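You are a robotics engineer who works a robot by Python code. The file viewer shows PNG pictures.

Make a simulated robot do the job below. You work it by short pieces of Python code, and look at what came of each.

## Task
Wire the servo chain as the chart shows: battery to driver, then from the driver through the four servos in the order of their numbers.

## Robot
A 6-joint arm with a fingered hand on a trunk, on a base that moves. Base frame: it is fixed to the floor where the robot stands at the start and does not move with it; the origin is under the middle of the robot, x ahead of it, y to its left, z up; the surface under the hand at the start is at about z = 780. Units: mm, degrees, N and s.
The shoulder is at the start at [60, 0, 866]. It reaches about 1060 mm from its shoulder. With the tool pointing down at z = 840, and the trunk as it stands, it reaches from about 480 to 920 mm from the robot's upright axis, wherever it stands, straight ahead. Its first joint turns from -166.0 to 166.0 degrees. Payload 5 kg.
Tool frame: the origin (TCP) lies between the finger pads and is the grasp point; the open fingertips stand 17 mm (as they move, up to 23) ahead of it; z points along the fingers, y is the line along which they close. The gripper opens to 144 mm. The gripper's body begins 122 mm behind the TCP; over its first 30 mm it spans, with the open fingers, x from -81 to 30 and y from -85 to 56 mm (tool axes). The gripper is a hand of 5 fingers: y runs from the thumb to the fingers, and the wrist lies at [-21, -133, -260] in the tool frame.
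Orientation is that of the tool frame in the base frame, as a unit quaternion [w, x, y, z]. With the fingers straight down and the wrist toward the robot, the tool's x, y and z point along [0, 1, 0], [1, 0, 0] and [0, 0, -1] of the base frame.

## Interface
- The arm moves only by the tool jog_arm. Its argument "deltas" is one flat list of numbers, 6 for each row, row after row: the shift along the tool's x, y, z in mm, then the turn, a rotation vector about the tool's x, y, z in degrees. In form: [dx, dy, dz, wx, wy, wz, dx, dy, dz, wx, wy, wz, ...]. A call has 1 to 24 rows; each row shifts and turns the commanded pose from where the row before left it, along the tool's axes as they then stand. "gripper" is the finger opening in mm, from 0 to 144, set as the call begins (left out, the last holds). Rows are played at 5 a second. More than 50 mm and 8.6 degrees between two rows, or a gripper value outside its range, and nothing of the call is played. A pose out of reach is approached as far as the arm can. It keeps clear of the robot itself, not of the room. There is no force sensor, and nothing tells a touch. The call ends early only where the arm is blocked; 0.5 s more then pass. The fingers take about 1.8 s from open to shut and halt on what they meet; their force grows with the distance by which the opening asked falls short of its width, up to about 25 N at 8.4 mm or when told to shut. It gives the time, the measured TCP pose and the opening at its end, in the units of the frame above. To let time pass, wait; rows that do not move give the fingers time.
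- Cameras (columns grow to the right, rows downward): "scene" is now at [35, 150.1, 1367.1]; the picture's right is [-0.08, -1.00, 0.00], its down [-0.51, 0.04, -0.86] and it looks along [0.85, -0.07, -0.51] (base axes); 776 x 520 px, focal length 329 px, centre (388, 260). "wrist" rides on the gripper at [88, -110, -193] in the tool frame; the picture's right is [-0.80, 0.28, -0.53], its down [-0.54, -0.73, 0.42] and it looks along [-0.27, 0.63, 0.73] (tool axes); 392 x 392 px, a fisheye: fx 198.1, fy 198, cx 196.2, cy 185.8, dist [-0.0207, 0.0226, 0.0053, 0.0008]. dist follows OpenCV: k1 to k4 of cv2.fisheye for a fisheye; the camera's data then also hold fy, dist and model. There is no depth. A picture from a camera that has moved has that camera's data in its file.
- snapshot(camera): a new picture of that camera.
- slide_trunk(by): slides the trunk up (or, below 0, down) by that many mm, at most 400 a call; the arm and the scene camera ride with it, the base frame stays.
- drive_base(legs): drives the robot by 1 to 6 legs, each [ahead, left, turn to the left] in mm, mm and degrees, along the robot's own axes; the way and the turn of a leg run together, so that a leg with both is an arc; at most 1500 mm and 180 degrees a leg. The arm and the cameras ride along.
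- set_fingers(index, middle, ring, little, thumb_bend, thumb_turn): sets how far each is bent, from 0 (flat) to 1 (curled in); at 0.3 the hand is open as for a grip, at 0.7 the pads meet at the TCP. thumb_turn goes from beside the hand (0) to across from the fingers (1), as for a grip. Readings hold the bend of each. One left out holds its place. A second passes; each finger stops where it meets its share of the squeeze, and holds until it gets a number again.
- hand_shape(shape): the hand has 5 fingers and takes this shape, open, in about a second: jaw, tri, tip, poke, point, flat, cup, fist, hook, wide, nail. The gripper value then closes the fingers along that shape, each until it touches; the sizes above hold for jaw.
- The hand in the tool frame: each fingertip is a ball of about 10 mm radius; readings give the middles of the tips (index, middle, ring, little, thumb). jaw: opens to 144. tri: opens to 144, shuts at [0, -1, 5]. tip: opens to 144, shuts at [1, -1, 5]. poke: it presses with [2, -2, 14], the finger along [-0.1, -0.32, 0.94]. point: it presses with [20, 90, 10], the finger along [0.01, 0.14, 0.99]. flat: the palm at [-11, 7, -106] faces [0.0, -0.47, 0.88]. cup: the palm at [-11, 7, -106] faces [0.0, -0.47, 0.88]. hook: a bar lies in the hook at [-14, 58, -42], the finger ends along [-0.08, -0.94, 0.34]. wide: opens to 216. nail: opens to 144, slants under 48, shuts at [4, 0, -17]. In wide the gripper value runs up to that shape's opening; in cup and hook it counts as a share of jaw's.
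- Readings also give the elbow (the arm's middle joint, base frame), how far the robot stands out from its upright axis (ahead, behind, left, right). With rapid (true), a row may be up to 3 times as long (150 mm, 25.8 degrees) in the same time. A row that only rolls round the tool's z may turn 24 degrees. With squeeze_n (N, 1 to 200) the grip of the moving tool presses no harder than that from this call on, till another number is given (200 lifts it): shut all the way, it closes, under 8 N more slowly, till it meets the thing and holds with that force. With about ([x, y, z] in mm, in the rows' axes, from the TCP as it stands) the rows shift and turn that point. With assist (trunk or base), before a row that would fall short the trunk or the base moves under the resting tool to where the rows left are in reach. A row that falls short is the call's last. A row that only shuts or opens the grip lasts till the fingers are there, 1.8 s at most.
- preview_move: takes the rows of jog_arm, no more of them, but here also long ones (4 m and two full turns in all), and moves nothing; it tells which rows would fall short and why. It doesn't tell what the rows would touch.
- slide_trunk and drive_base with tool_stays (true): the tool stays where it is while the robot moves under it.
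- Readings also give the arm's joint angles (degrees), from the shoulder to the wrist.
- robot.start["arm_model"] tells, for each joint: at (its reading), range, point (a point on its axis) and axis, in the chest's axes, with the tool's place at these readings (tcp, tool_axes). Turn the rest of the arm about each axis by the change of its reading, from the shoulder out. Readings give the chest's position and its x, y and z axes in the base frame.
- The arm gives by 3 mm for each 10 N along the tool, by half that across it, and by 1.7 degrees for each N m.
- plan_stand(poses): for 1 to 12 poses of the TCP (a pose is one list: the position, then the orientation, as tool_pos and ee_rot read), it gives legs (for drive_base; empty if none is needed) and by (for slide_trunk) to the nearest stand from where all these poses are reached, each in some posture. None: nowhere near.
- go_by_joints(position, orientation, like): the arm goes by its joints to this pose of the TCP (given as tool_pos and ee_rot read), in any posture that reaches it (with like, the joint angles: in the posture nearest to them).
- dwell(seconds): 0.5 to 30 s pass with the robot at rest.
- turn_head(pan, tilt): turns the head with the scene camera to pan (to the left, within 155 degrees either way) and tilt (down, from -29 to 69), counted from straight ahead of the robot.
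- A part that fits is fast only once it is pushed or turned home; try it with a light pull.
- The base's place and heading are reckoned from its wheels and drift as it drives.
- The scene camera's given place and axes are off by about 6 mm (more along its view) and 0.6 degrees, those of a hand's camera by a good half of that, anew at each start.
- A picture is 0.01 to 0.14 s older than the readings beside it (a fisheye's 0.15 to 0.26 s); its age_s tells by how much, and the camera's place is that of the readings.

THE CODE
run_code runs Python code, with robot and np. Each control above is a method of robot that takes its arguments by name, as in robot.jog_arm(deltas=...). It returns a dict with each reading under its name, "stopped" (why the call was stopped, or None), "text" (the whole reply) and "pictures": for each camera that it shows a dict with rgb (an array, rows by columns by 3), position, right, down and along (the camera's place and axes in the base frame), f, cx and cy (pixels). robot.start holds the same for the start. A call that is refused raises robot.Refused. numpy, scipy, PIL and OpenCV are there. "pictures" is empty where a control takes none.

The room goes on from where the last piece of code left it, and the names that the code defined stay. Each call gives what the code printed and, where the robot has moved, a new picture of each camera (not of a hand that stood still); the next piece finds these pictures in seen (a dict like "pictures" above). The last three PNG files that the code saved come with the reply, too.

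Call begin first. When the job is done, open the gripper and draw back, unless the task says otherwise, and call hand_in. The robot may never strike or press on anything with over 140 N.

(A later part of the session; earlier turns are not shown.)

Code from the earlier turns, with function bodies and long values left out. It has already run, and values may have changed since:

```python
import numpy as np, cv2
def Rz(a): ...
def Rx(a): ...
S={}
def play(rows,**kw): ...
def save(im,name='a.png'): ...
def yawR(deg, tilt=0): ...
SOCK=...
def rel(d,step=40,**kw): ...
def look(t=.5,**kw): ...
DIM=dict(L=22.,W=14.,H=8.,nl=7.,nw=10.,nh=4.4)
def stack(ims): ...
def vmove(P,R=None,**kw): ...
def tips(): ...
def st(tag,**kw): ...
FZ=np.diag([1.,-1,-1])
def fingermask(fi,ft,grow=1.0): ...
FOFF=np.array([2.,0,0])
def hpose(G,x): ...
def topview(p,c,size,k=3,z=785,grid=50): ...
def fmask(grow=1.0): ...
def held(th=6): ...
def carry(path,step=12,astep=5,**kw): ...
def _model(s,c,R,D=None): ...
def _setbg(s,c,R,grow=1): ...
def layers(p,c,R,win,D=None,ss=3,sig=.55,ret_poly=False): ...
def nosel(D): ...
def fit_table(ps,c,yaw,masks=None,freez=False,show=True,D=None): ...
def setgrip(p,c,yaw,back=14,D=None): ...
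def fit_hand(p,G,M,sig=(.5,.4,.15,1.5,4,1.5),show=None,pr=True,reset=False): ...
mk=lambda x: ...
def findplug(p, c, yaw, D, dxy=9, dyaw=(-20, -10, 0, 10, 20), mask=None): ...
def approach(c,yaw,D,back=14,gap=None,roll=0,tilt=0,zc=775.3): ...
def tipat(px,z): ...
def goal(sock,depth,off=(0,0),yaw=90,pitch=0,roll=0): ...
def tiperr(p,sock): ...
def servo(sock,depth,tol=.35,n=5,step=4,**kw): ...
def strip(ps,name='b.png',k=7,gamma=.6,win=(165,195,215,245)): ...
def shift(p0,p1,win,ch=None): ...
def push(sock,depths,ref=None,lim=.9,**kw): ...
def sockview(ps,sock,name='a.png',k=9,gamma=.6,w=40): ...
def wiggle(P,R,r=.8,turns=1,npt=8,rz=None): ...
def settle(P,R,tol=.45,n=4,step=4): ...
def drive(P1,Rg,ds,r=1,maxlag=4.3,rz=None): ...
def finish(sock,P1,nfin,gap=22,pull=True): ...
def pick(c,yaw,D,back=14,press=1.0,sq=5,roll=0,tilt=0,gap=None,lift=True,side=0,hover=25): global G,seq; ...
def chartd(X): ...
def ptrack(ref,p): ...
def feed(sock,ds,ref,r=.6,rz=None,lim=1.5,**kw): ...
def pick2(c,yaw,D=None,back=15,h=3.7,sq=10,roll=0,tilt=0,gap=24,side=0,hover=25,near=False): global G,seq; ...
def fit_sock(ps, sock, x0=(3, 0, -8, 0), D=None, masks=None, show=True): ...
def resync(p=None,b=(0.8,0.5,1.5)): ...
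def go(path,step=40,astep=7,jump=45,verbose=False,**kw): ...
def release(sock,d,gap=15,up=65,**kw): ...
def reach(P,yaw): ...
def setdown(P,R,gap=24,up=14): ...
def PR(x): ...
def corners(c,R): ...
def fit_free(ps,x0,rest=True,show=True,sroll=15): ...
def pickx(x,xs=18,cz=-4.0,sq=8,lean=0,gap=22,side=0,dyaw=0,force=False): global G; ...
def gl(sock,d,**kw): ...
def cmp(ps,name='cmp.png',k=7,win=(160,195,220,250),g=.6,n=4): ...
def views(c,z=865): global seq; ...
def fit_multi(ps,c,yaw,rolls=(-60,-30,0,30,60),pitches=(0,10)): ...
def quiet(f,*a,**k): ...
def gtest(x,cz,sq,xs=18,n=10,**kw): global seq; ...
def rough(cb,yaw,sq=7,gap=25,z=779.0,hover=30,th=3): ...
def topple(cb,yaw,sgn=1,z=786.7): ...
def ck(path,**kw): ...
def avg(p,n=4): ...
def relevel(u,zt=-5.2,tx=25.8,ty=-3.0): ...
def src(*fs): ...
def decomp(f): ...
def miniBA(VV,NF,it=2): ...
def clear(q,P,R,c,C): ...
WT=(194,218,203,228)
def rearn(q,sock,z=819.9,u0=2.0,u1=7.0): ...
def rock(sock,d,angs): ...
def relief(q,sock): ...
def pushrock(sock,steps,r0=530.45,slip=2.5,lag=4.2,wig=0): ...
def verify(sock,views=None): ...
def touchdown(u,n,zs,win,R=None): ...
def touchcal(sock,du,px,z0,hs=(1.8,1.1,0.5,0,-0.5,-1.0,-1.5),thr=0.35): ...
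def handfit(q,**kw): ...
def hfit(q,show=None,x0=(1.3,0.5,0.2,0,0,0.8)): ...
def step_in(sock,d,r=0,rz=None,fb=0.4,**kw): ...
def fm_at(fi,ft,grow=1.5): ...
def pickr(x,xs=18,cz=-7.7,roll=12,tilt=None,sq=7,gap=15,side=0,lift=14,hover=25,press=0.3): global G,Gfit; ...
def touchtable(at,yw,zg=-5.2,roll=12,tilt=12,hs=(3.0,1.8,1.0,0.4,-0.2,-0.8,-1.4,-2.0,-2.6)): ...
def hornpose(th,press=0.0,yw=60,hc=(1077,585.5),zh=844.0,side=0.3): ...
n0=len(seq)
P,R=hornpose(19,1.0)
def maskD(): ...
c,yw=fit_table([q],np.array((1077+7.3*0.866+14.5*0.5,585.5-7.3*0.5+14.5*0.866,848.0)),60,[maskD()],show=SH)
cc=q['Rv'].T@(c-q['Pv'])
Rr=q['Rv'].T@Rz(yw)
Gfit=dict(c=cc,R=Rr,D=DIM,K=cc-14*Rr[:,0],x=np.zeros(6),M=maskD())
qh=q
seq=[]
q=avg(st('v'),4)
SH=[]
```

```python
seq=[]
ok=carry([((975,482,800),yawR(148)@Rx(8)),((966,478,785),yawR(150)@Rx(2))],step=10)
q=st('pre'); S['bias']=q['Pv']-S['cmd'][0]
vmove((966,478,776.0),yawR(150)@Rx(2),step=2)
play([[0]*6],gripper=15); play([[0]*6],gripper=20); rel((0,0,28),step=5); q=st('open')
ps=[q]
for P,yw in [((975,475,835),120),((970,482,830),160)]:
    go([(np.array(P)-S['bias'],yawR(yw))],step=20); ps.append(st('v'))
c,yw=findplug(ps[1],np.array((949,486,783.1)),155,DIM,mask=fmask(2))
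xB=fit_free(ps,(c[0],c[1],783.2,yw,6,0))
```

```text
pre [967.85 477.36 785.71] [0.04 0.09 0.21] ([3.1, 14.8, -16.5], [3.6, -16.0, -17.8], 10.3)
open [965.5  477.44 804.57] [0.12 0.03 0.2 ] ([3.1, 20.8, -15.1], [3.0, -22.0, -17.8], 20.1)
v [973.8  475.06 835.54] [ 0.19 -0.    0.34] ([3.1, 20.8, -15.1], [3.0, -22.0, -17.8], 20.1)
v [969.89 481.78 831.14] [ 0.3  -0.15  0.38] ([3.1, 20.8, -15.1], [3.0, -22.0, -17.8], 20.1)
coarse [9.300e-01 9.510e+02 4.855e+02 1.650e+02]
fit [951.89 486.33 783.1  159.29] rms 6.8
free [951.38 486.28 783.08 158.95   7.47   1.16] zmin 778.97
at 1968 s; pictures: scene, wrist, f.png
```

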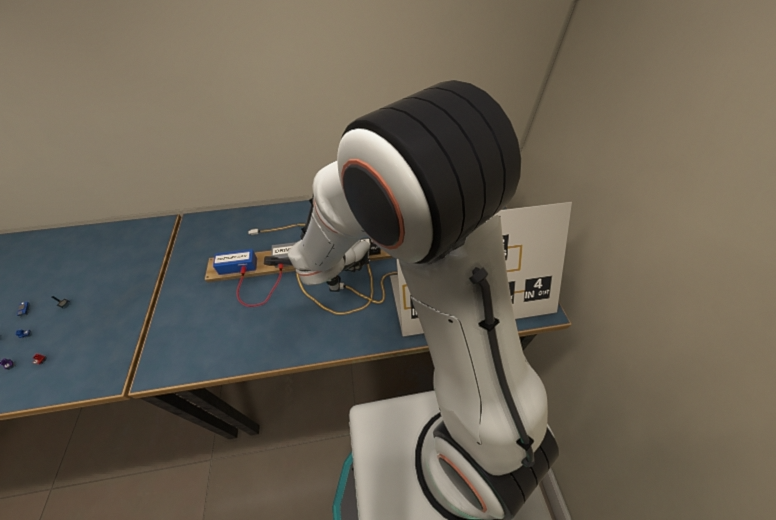

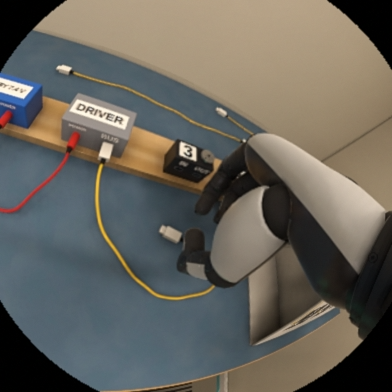

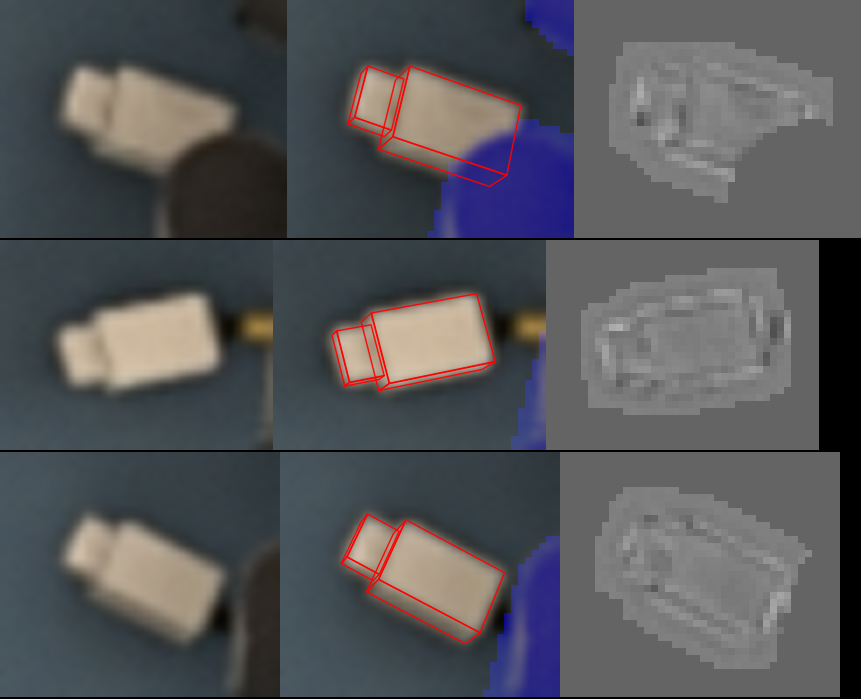

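```python
seq=[]; xB[5]=0
ok=pickr(xB,xs=17,cz=-6.8,roll=6,tilt=6,sq=7,gap=15,press=0.6)
if ok:
    SH=[]; q=avg(st('w'),2); fit_hand(q,Gfit,Gfit['M'],sig=(1,0.6,0.6,8,8,8),show=SH,reset=True)
    save(stack(SH),'a.png')
    touchtable((950,485),152,zg=-5.8,roll=6,tilt=12,hs=(3.0,2.0,1.3,0.7,0.1,-0.5,-1.1,-1.7))
cmp(seq,'b.png',k=5,n=5)
```

```text
blade low corner z 779.6
hov [967.67 481.03 804.49] [0.12 0.23 0.46] ([3.5, 17.9, -15.6], [2.4, -19.1, -18.3], 14.8)
pre [968.14 479.29 787.15] [0.15 0.22 0.43] ([3.5, 17.9, -15.6], [2.4, -19.1, -18.3], 14.9)
down [-1.1   0.05 -0.4 ]
shut [966.49 480.53 777.5 ] [0.12 0.23 0.38] ([3.9, 14.7, -16.7], [2.3, -16.3, -17.9], 10.4)
grip point [ 2.53 -0.82 -7.51] tip0 [22.52 -0.63 -6.93]
  hand [ 1.64 -1.18  0.89  0.14  1.74  0.64] tip [24.16  0.1  -7.9 ] px [182.14 215.1 ] [187.33 218.11] rms 3.9 con 96
up [967.55 480.54 791.53] [0.13 0.21 0.41] ([3.9, 14.7, -16.7], [2.3, -16.3, -17.9], 10.4)
  hand [ 1.88 -0.93  1.08  0.12 -0.02  1.29] tip [24.4  -0.46 -8.64] px [182.11 215.19] [187.27 218.2 ] rms 4.5 con 96
w [967.5  480.51 791.46] [0.14 0.25 0.37] ([3.9, 14.7, -16.7], [2.3, -16.3, -17.9], 10.4)
  hand [ 2.13 -0.67  1.74 -0.3  -0.37  1.56] tip [24.66 -0.89 -9.39] px [182.12 215.19] [187.28 218.19] rms 4.2 con 93
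3.0 h 3.20 6 px [182.18 215.23] [187.34 218.25] tpl [-0. -0.] ([3.9, 14.7, -16.7], [2.3, -16.3, -17.9], 10.4)
2.0 h 2.20 6 px [182.21 215.24] [187.36 218.27] tpl [0.   0.01] ([3.9, 14.7, -16.7], [2.3, -16.3, -17.9], 10.4)
1.3 h 1.11 6 px [182.21 215.27] [187.38 218.29] tpl [-0.02  0.01] ([3.9, 14.7, -16.7], [2.3, -16.3, -17.9], 10.4)
0.7 h 0.12 6 px [182.22 215.26] [187.38 218.28] tpl [0.07 0.02] ([3.9, 14.7, -16.7], [2.3, -16.3, -17.9], 10.4)
0.1 h 0.12 6 px [182.21 215.27] [187.38 218.28] tpl [0.04 0.01] ([3.9, 14.7, -16.7], [2.3, -16.3, -17.9], 10.4)
-0.5 h -0.79 6 px [182.22 215.27] [187.38 218.28] tpl [0.03 0.02] ([3.9, 14.7, -16.7], [2.3, -16.3, -17.9], 10.4)
-1.1 h -1.87 6 px [182.19 215.32] [187.39 218.3 ] tpl [0.09 0.03] ([3.9, 14.7, -16.7], [2.3, -16.3, -17.9], 10.4)
-1.7 h -1.83 6 px [182.15 215.33] [187.37 218.3 ] tpl [0.11 0.03] ([3.9, 14.7, -16.7], [2.3, -16.3, -17.9], 10.4)
  hand [ 2.83 -0.23  2.55 -1.34 -1.28  2.49] tip [ 25.33  -1.78 -10.42] px [181.8  215.24] [186.99 218.19] rms 4.3 con 94
at 1990 s; pictures: scene, wrist, a.png, b.png
```

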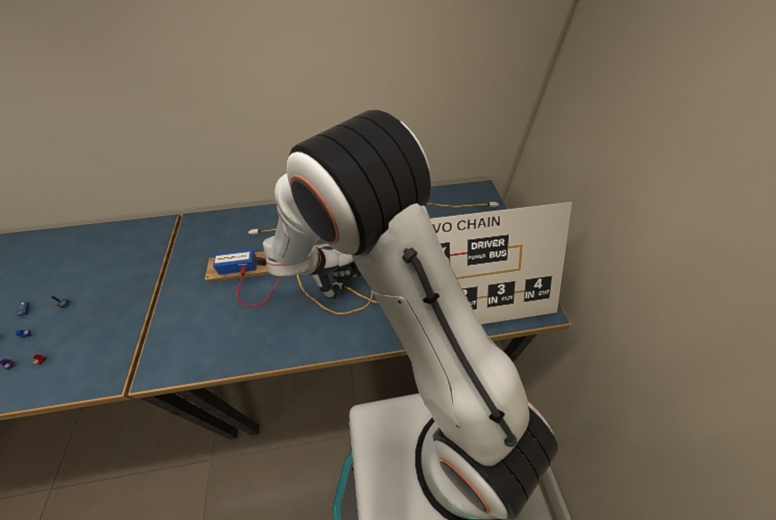

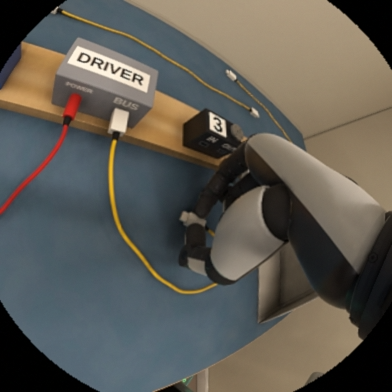

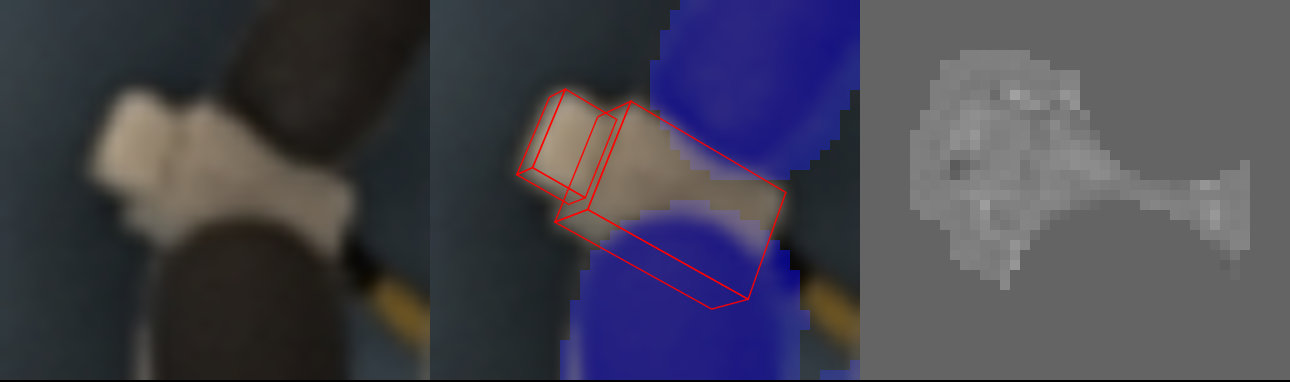

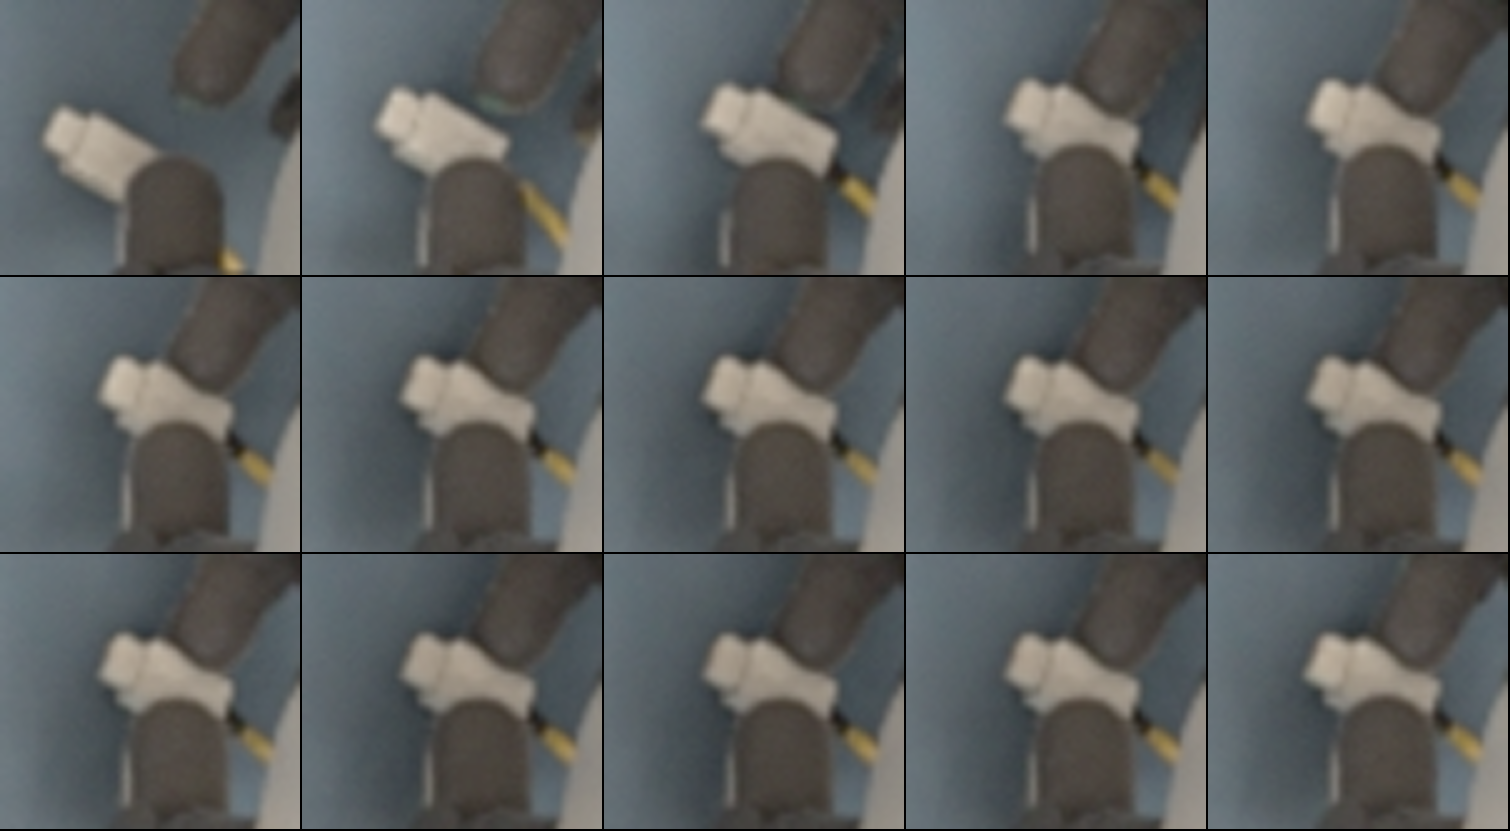

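```python
seq=[]
def hornpose(th,press=0.0,yw=60,hc=(1077,585.5),zh=844.0,L=5.3,xg=3.5):
    R0=yawR(yw); R=R0@Rx(th); t=np.radians(th)
    h0=zh-(3.7*np.cos(t)+(9.3 if th>9 else -12*0)*np.sin(t))
    cz=-((zh+4-h0)-0.6*np.sin(t))/np.cos(t)
    Lt=L+0.6*np.cos(t)+cz*np.sin(t)
    return np.array((hc[0],hc[1],h0-press))+Lt*R0[:,1]-xg*R0[:,0],R
for th in (6,10,15,20): print(hornpose(th)[0].round(2))
P,R=hornpose(6)
ok=carry([((985,495,825),yawR(135,-5)@Rx(6)),((1035,530,858),yawR(100)@Rx(6)),(P+(0,0,14),R)],step=14)
q=st('over'); S['bias']=q['Pv']-S['cmd'][0]
vmove(P+(0,0,3),R,step=4); q=st('pre'); S['bias']=S['bias']+0.7*(q['Pv']-P-(0,0,3))
P,R=hornpose(6,1.2); vmove(P,R,step=2); q=st('down'); print((q['Pv']-P).round(2))
play([[0]*6],gripper=0,squeeze_n=2.5)
for th,pr_ in ((11,1.2),(16,1.4),(20,1.5)):
    P,R=hornpose(th,pr_); vmove(P,R,step=2,astep=2); q=st('r%d'%th); print((q['Pv']-P).round(2))
cmp(seq[2:],'b.png',k=8,n=4)
```

```text
[1079.66  579.92  840.32]
[1078.95  580.33  838.74]
[1078.06  580.85  838.02]
[1077.03  581.44  837.34]
over [1078.02  579.19  854.12] [-0.1   0.03  0.85] ([4.1, 15.1, -15.9], [3.5, -15.6, -18.8], 9.1)
pre [1079.6   580.32  842.53] [-0.03 -0.06  0.37] ([3.1, 14.1, -15.8], [3.5, -15.6, -18.8], 9.1)
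down [1079.69  580.    840.63] [ 0.13 -0.08  0.37] ([3.1, 14.1, -15.8], [3.5, -15.6, -18.8], 9.6)
[0.02 0.08 1.51]
r11 [1079.67  581.09  839.65] [0.46 0.15 0.29] ([3.5, 15.8, -16.5], [3.2, -16.0, -18.1], 10.0)
[0.89 0.67 2.26]
r16 [1078.42  581.07  838.88] [ 0.36 -0.02  0.25] ([3.5, 15.8, -16.5], [3.2, -17.2, -18.6], 10.2)
[0.56 0.11 2.4 ]
r20 [1077.98  581.71  838.57] [0.35 0.04 0.47] ([3.5, 15.8, -16.5], [3.2, -17.2, -18.6], 10.3)
[0.95 0.27 2.73]
at 2003 s; pictures: scene, wrist, b.png
```

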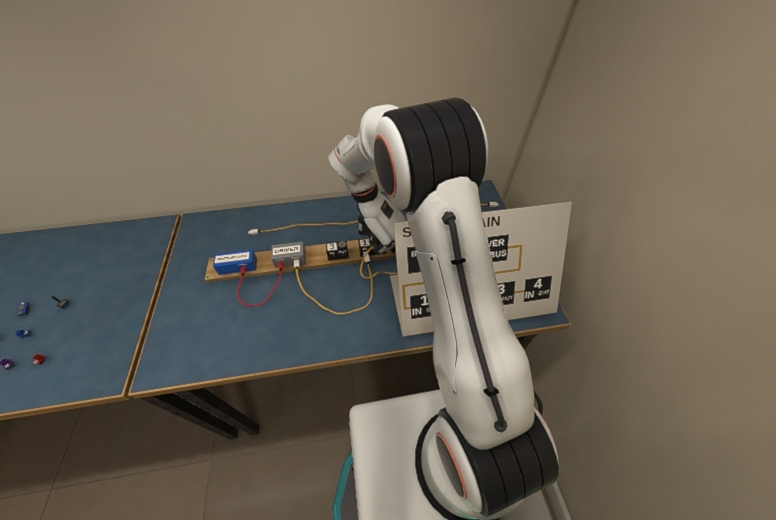

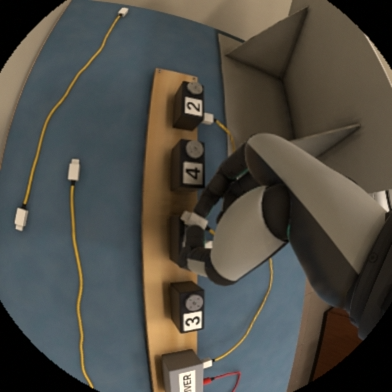

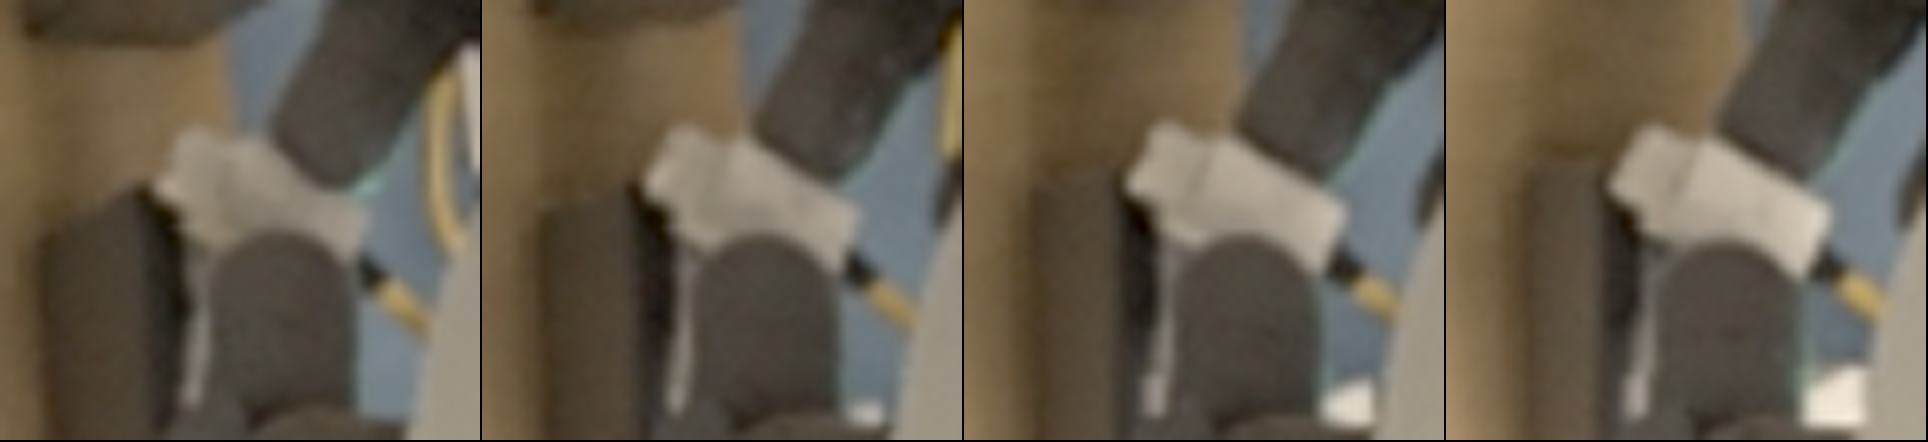

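```python
seq=[]
play([[0]*6],gripper=0,squeeze_n=8); q=avg(st('shut'),2); qh=q
SH=[]
c,yw=fit_table([q],np.array((1077+6*0.866+14.5*0.5,585.5-6*0.5+14.5*0.866,848.0)),60,[maskD()],show=SH)
cc=q['Rv'].T@(c-q['Pv']); Rr=q['Rv'].T@Rz(yw); print(cc.round(2),'tip0',(cc+7*Rr[:,0]).round(2))
Gfit=dict(c=cc,R=Rr,D=DIM,K=cc-14*Rr[:,0],x=np.zeros(6),M=maskD())
fit_hand(q,Gfit,Gfit['M'],sig=(1,0.4,0.3,5,5,3))
rel((0,0,5),step=2); rel((0,0,9),step=4); q=st('up')
ok=carry([((1066,545,852),yawR(85)@Rx(20)),((1020,505,835),yawR(125)@Rx(20)),((997,490,817),yawR(140)@Rx(20))],step=14)
q=avg(st('v'),4); Gfit['M']=maskD()
for r0_ in (0,):
    Gfit['x']=np.array([0,0,0,r0_,0,0.]); fit_hand(q,Gfit,Gfit['M'],sig=(1,0.6,0.6,15,8,5),show=SH)
save(stack(SH),'a.png'); cmp([qh,seq[1],q],'b.png',k=12,win=(170,200,215,235))
```

```text
shut [1077.91  581.53  838.2 ] [ 0.3  -0.08  0.45] ([3.6, 15.1, -15.2], [3.4, -15.7, -19.0], 10.9)
fit [1089.65  594.5   848.     62.31] rms 5.5
[ 17.12   0.25 -10.43] tip0 [ 24.12   0.05 -10.32]
  hand [ 0.29  0.04  0.45 -1.16 -2.82  0.61] tip [ 24.38  -0.72 -11.61] px [183.33 214.58] [188.5 217.5] rms 5.4 con 74
up [1077.21  580.86  849.38] [0.41 0.16 0.58] ([4.1, 15.0, -15.4], [3.1, -15.0, -18.0], 8.6)
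v [1000.32  491.07  816.78] [ 0.24 -0.06  0.7 ] ([3.8, 14.8, -15.5], [2.9, -16.2, -17.7], 9.1)
  hand [ 0.37  0.21  0.39  4.88  0.66 -0.23] tip [ 24.49  -0.14 -10.4 ] px [182.89 214.44] [188.14 217.43] rms 4.5 con 105
at 2013 s; pictures: scene, wrist, a.png, b.png
```

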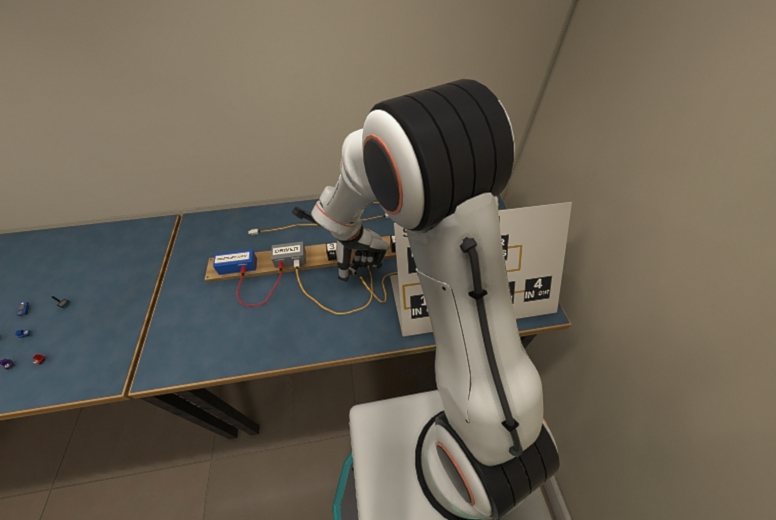

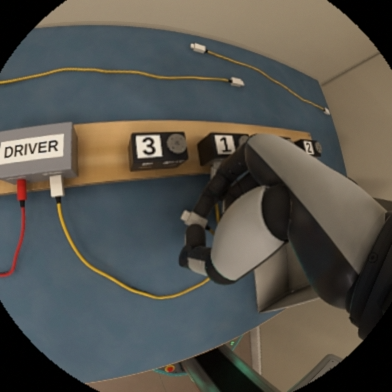

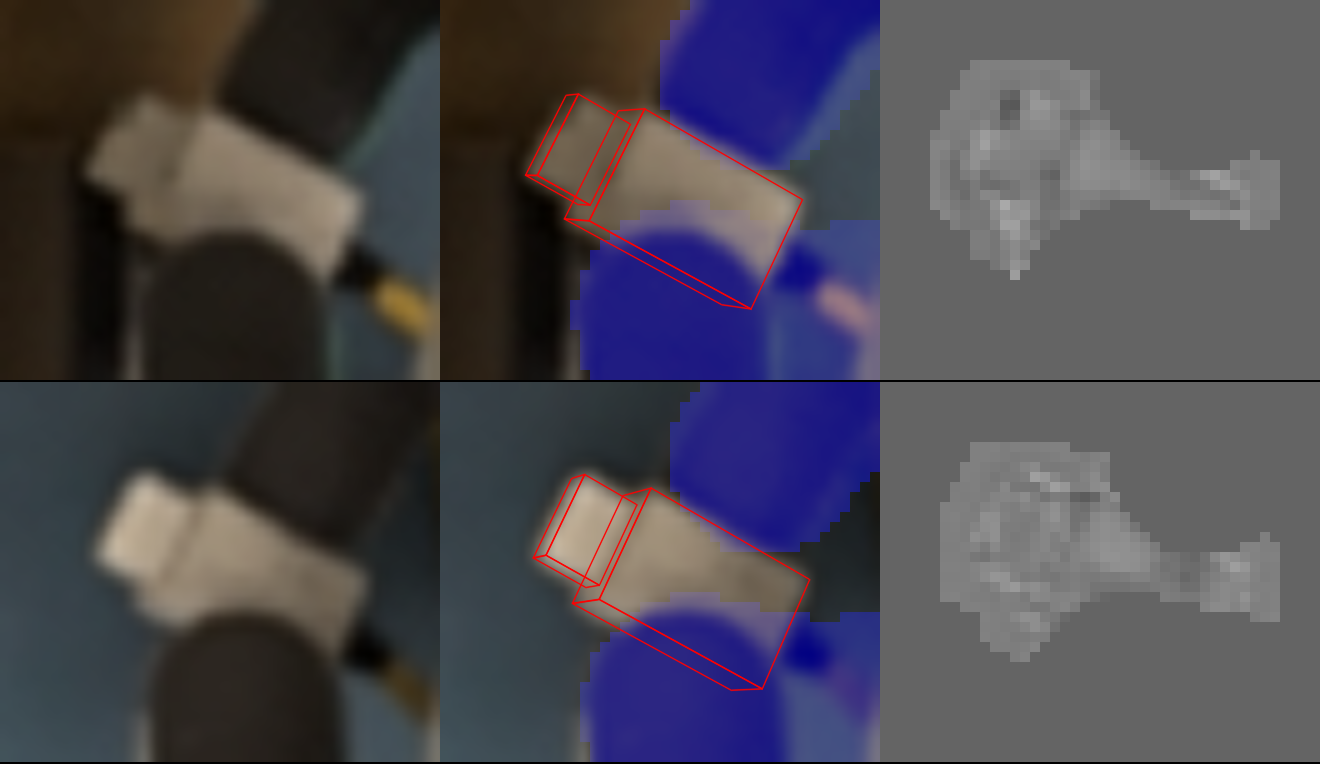

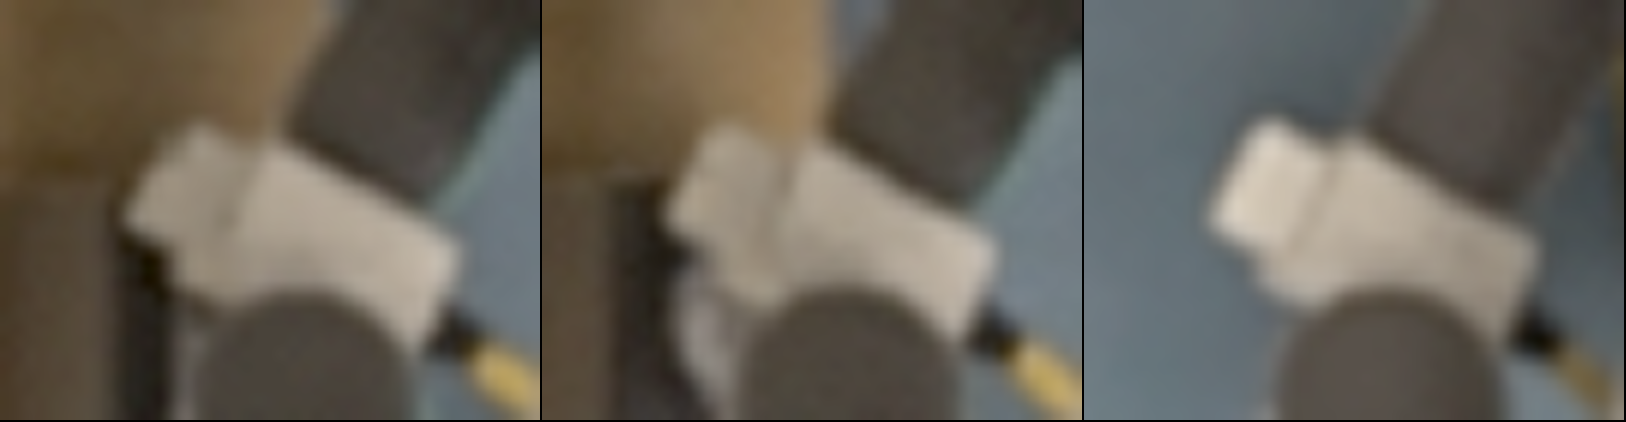

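```python
c_,R_=hpose(Gfit,Gfit['x']); print(c_.round(2),Gfit['tip'].round(2))
G=dict(Gfit); G['R']=Rx(-16.5)@FZ@Rz(2.0); print(np.round(G['R'],3),np.round(R_,3))
G['T']=tipat(Gfit['px'],-10.3); print(G['T'])
seq=[]
P,R=goal('1O',-4.5)
print(ck([(P+(0,0,40)-S['bias'],R),(P-S['bias'],R),(goal('1O',8)[0]-S['bias'],R)]))
ok=carry([((1020,505,835),yawR(122)@Rx(17)),(P+(-8,0,38),R)],step=14)
q=st('over'); S['bias']=q['Pv']-S['cmd'][0]
vmove(P+(0,0,8),R,step=6); q=st('pre'); S['bias']=S['bias']+0.8*(q['Pv']-P-(0,0,8))
p=servo('1O',-4.5,tol=.4,n=3,step=2)
SH=[]; q=avg(p,3); Gfit['x']=np.array([0.37,0.21,0.39,4.9,0.6,-0.2]); fit_hand(q,Gfit,Gfit['M'],sig=(1,0.6,0.6,6,4,3),show=SH)
save(stack(SH),'a.png'); cmp([q],'b.png',k=10,win=(150,190,230,280))
```

```text
[ 1.749e+01  1.000e-02 -1.058e+01] [ 24.49  -0.14 -10.4 ]
[[ 0.999 -0.035  0.   ]
 [-0.033 -0.958 -0.284]
 [ 0.01   0.284 -0.959]] [[ 0.999 -0.027  0.019]
 [-0.021 -0.965 -0.263]
 [ 0.026  0.262 -0.965]]
[ 24.45719733  -0.08413732 -10.3       ]
(False, ['[1074.  537.  844.] q [-14.  30. 104. -42.  64. 105.] err 0.0 jump 7', '  [1074.  537.  804.] q [-14.  34. 104. -42.  59. 109.] err 0.0 jump 5', '  [1074.  550.  804.] q [-14.  36. 102. -42.  60. 108.] err 0.0 jump 3', "  {'table': (42, 'knuckles'), 'board': (3, 'knuckles'), 'wall': (191, 'cam'), 'rwall': (326, 'upper'), 'chart': (3, 'knuckles')} False"])
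over [1065.62  538.15  843.13] [-0.11  0.21  0.82] ([3.8, 14.8, -15.5], [2.9, -16.2, -17.7], 9.1)
pre [1071.84  540.    813.5 ] [0.32 0.04 0.42] ([3.8, 14.8, -15.5], [2.9, -16.2, -17.7], 9.1)
depth -4.5 tip [ 0.   -4.38  0.13] rot [0.32 0.02 0.42] tries 0 nf 3 ([3.8, 14.8, -15.5], [2.9, -16.2, -17.7], 9.1)
  hand [ 0.57  0.36  0.61 10.05 -2.22  0.3 ] tip [ 24.67  -0.84 -11.51] px [183.04 214.55] [188.21 217.53] rms 6.0 con 38
at 2020 s; pictures: scene, wrist, a.png, b.png
```

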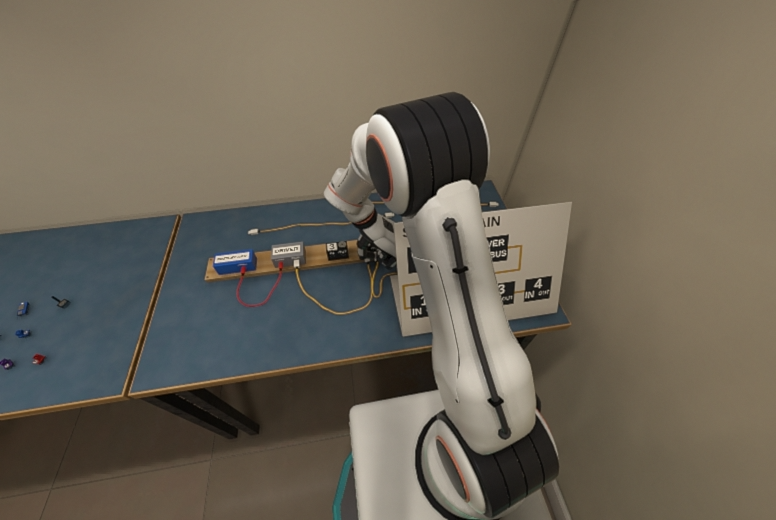

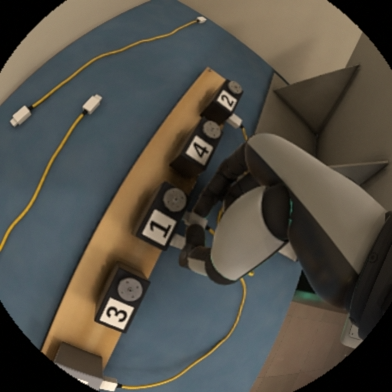

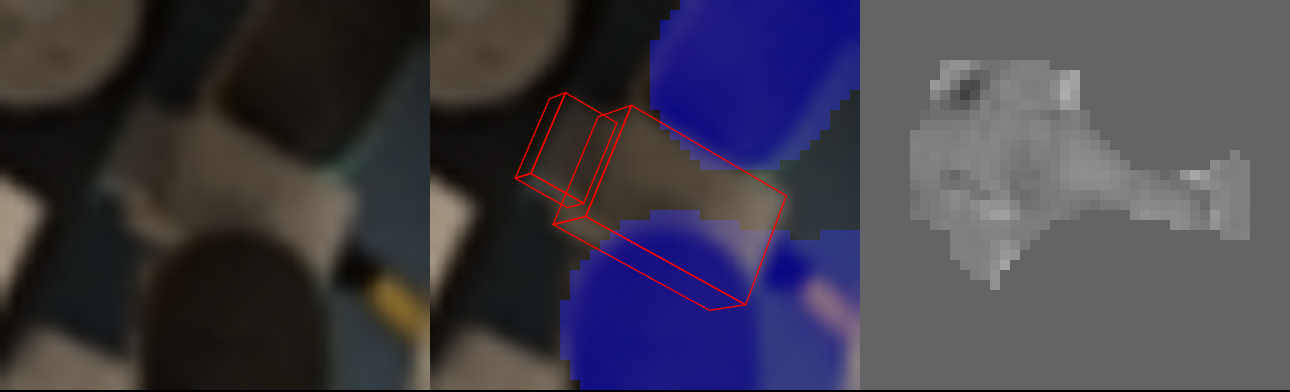

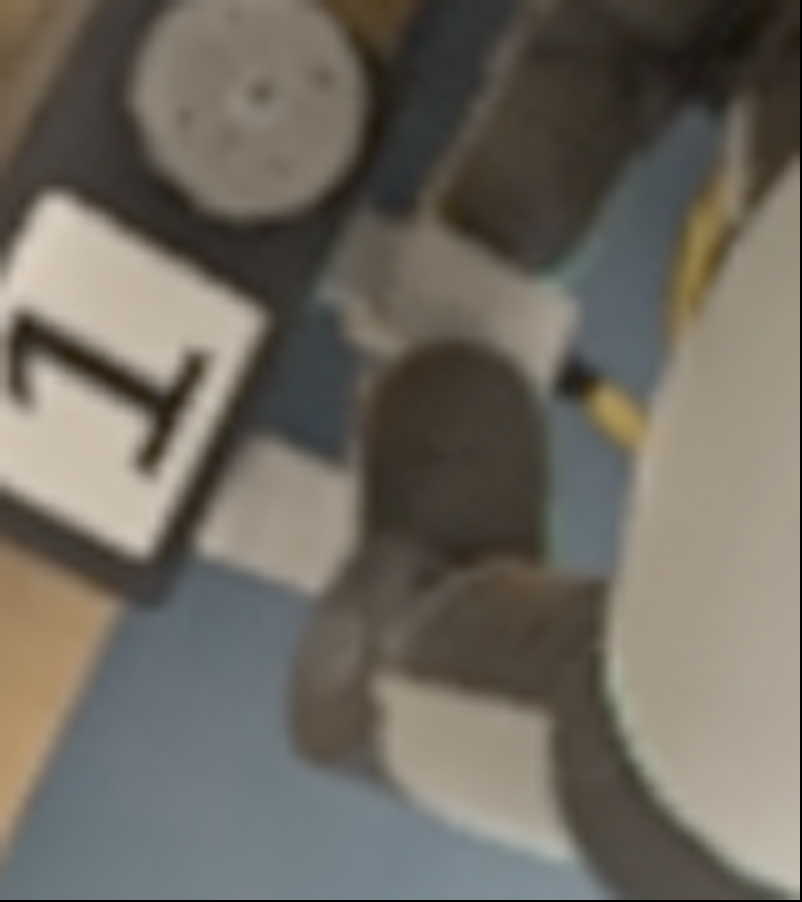

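```python
ref=q; seq=[q]
R0_=relief(q,'1O')-tiperr(q,'1O')[1]; print(R0_)
def feed2(sock,steps,slip=1.3,lag=3.0,wig=0,fb=0.35):
    for d,y_,p_,r_ in steps:
        P,R=goal(sock,d,yaw=90+y_,pitch=p_,roll=r_); vmove(P,R,step=1.5,astep=1.5)
        if wig: wiggle(P,R,wig,rz=0.6*wig)
        q=look(); seq.append(q); e=tiperr(q,sock); rd=relief(q,sock)-R0_
        want=P+R@G['T']-SOCK[sock]
        S['bias']=S['bias']+fb*(e-want)*np.array([1,0,1])
        print((d,y_,p_,r_),'tip',e.round(2),'depth %.2f'%rd,'tail',shift(ref,q,WT).round(2),tips())
        if e[1]-rd>slip or d-e[1]>lag or not held(3.3): print('stop'); return False
    return True
feed2('1O',[(-2,0,0,0),(-0.3,0,0,0),(1.0,0,0,0),(2.2,0,0,0),(3.2,0,0,0)],lag=1.6)
sockview(seq,'1O',k=7,gamma=0.5)
```

```text
530.69529115252
(-2, 0, 0, 0) tip [ 0.31 -2.25  1.36] depth -3.01 tail [-0.12  0.02] ([3.8, 14.8, -15.5], [2.9, -16.2, -17.7], 9.1)
(-0.3, 0, 0, 0) tip [-0.01 -0.7   0.6 ] depth -0.88 tail [0.01 0.07] ([3.8, 14.8, -15.5], [2.9, -16.2, -17.7], 9.1)
(1.0, 0, 0, 0) tip [0.6  0.39 0.86] depth -0.26 tail [-0.52  0.11] ([3.8, 14.8, -15.5], [2.9, -16.2, -17.7], 9.0)
(2.2, 0, 0, 0) tip [0.37 1.29 0.25] depth 1.37 tail [-0.35  0.17] ([3.8, 14.8, -15.5], [2.9, -16.2, -17.7], 9.0)
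(3.2, 0, 0, 0) tip [-0.09  2.14 -0.34] depth 2.37 tail [-0.24  0.13] ([3.8, 14.8, -15.5], [2.9, -16.2, -17.7], 9.1)
at 2026 s; pictures: scene, wrist, a.png
```

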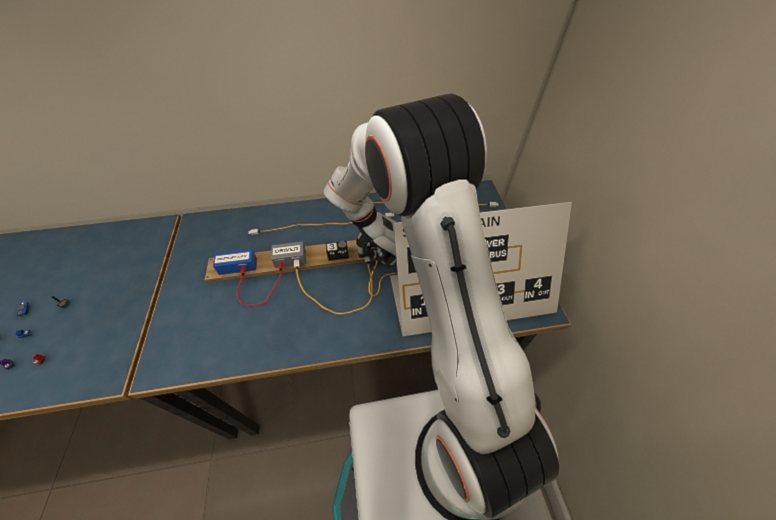

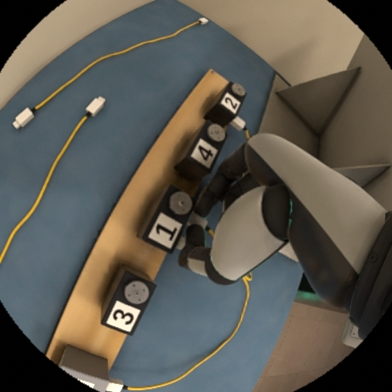

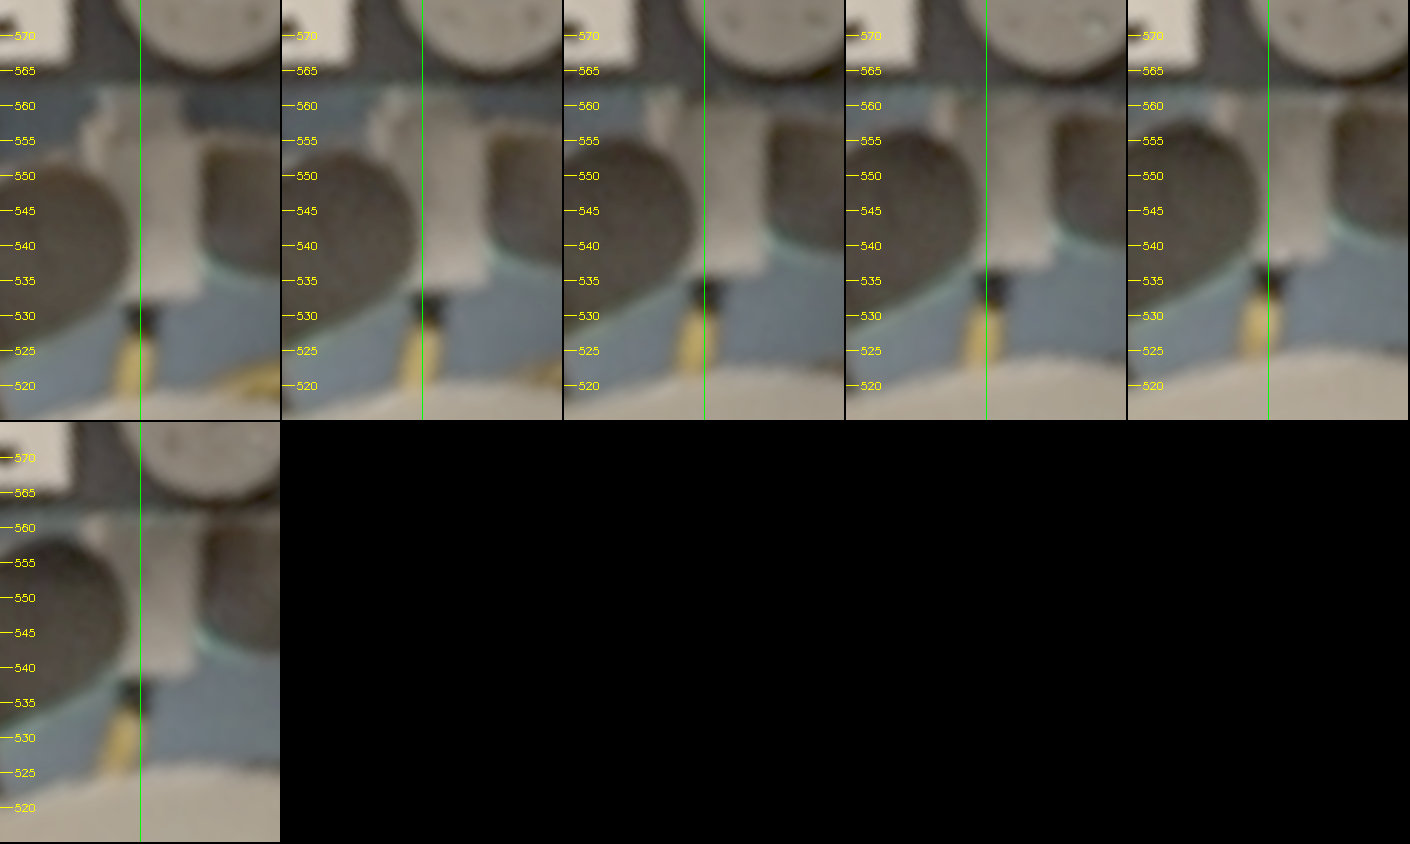

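```python
n0=len(seq)
for sq in (12,16):
    play([[0]*6],gripper=0,squeeze_n=sq); q=look(); seq.append(q)
    print(sq,tiperr(q,'1O').round(2),'depth %.2f'%(relief(q,'1O')-R0_),shift(ref,q,WT).round(2),tips())
feed2('1O',[(4.2,0,1,2),(5.0,0,1,-2),(5.8,0,1,1)],slip=1.5,lag=3.2)
sockview(seq[n0:],'1O',k=8,gamma=0.5)
```

```text
12 [ 0.02  2.02 -0.4 ] depth 2.49 [-0.3  -0.15] ([5.7, 15.6, -16.2], [2.9, -15.2, -17.7], 8.7)
16 [-0.06  2.28 -0.41] depth 2.49 [ 0.27 -0.23] ([4.0, 14.3, -15.7], [2.9, -15.2, -17.7], 8.6)
(4.2, 0, 1, 2) tip [-0.11  2.41  0.19] depth 1.74 tail [ 0.39 -0.26] ([4.0, 14.3, -15.7], [2.9, -15.2, -17.7], 8.4)
(5.0, 0, 1, -2) tip [0.15 2.91 0.34] depth 1.74 tail [ 0.76 -0.12] ([4.0, 14.3, -15.7], [2.9, -15.2, -17.7], 8.3)
(5.8, 0, 1, 1) tip [-0.28  3.45 -0.13] depth 2.74 tail [ 0.09 -0.25] ([4.0, 14.3, -15.7], [2.9, -15.2, -17.7], 8.4)
at 2032 s; pictures: scene, wrist, a.png
```

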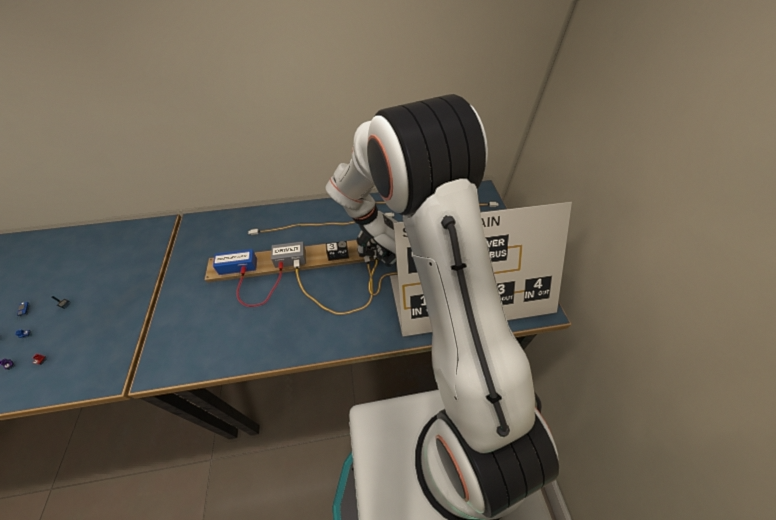

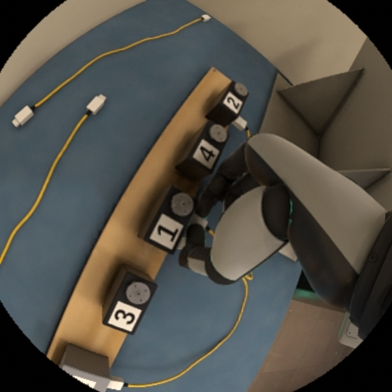

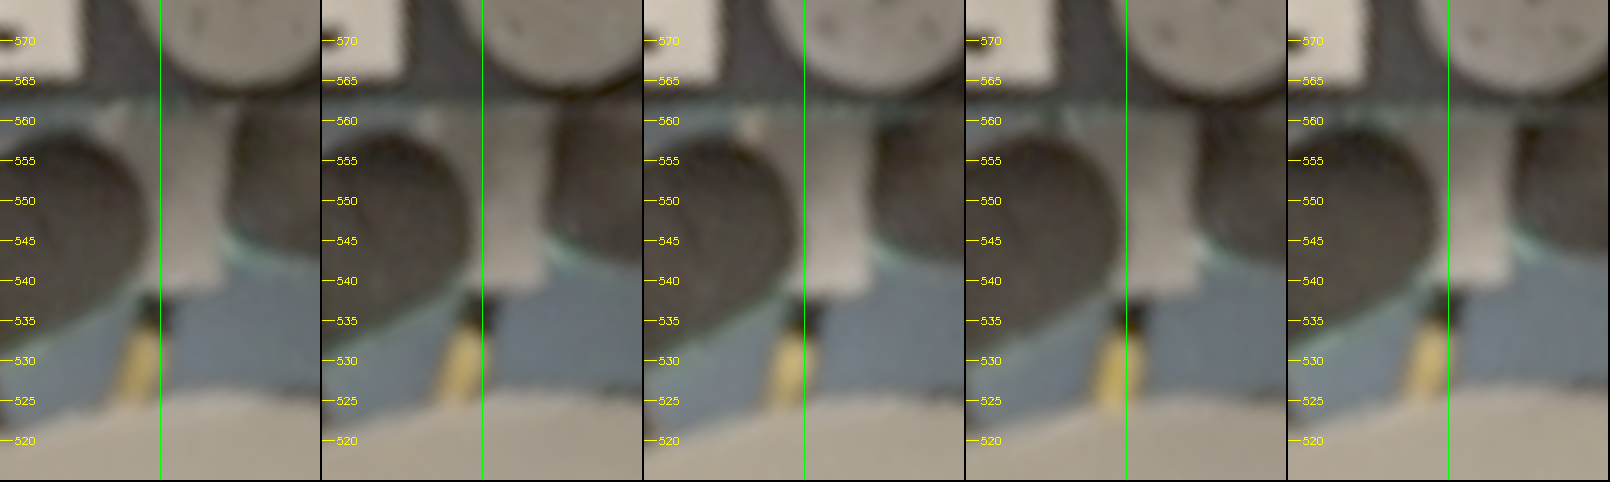

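```python
n0=len(seq)
play([[0]*6],gripper=0,squeeze_n=20)
feed2('1O',[(6.6,0,0.5,-2),(7.4,0,0.5,1.5),(8.2,0,0.5,-2),(9.0,0,0.5,1.5)],slip=1.8,lag=3.6)
sockview(seq[n0-1:],'1O',k=8,gamma=0.5)
```

```text
(6.6, 0, 0.5, -2) tip [-0.03  3.78 -0.45] depth 4.37 tail [ 0.01 -0.58] ([4.8, 14.2, -15.9], [2.6, -15.4, -18.0], 8.2)
(7.4, 0, 0.5, 1.5) tip [ 0.07  4.45 -0.  ] depth 4.24 tail [ 0.01 -0.48] ([4.8, 14.2, -15.9], [2.6, -15.4, -18.0], 8.2)
(8.2, 0, 0.5, -2) tip [-0.16  6.53  0.56] depth 6.74 tail [ 0.23 -0.51] ([3.7, 13.9, -15.8], [2.6, -15.4, -18.0], 8.0)
(9.0, 0, 0.5, 1.5) tip [-0.16  7.37  0.59] depth 6.87 tail [ 0.11 -0.51] ([3.7, 13.9, -15.8], [2.6, -15.4, -18.0], 8.0)
at 2038 s; pictures: scene, wrist, a.png
```

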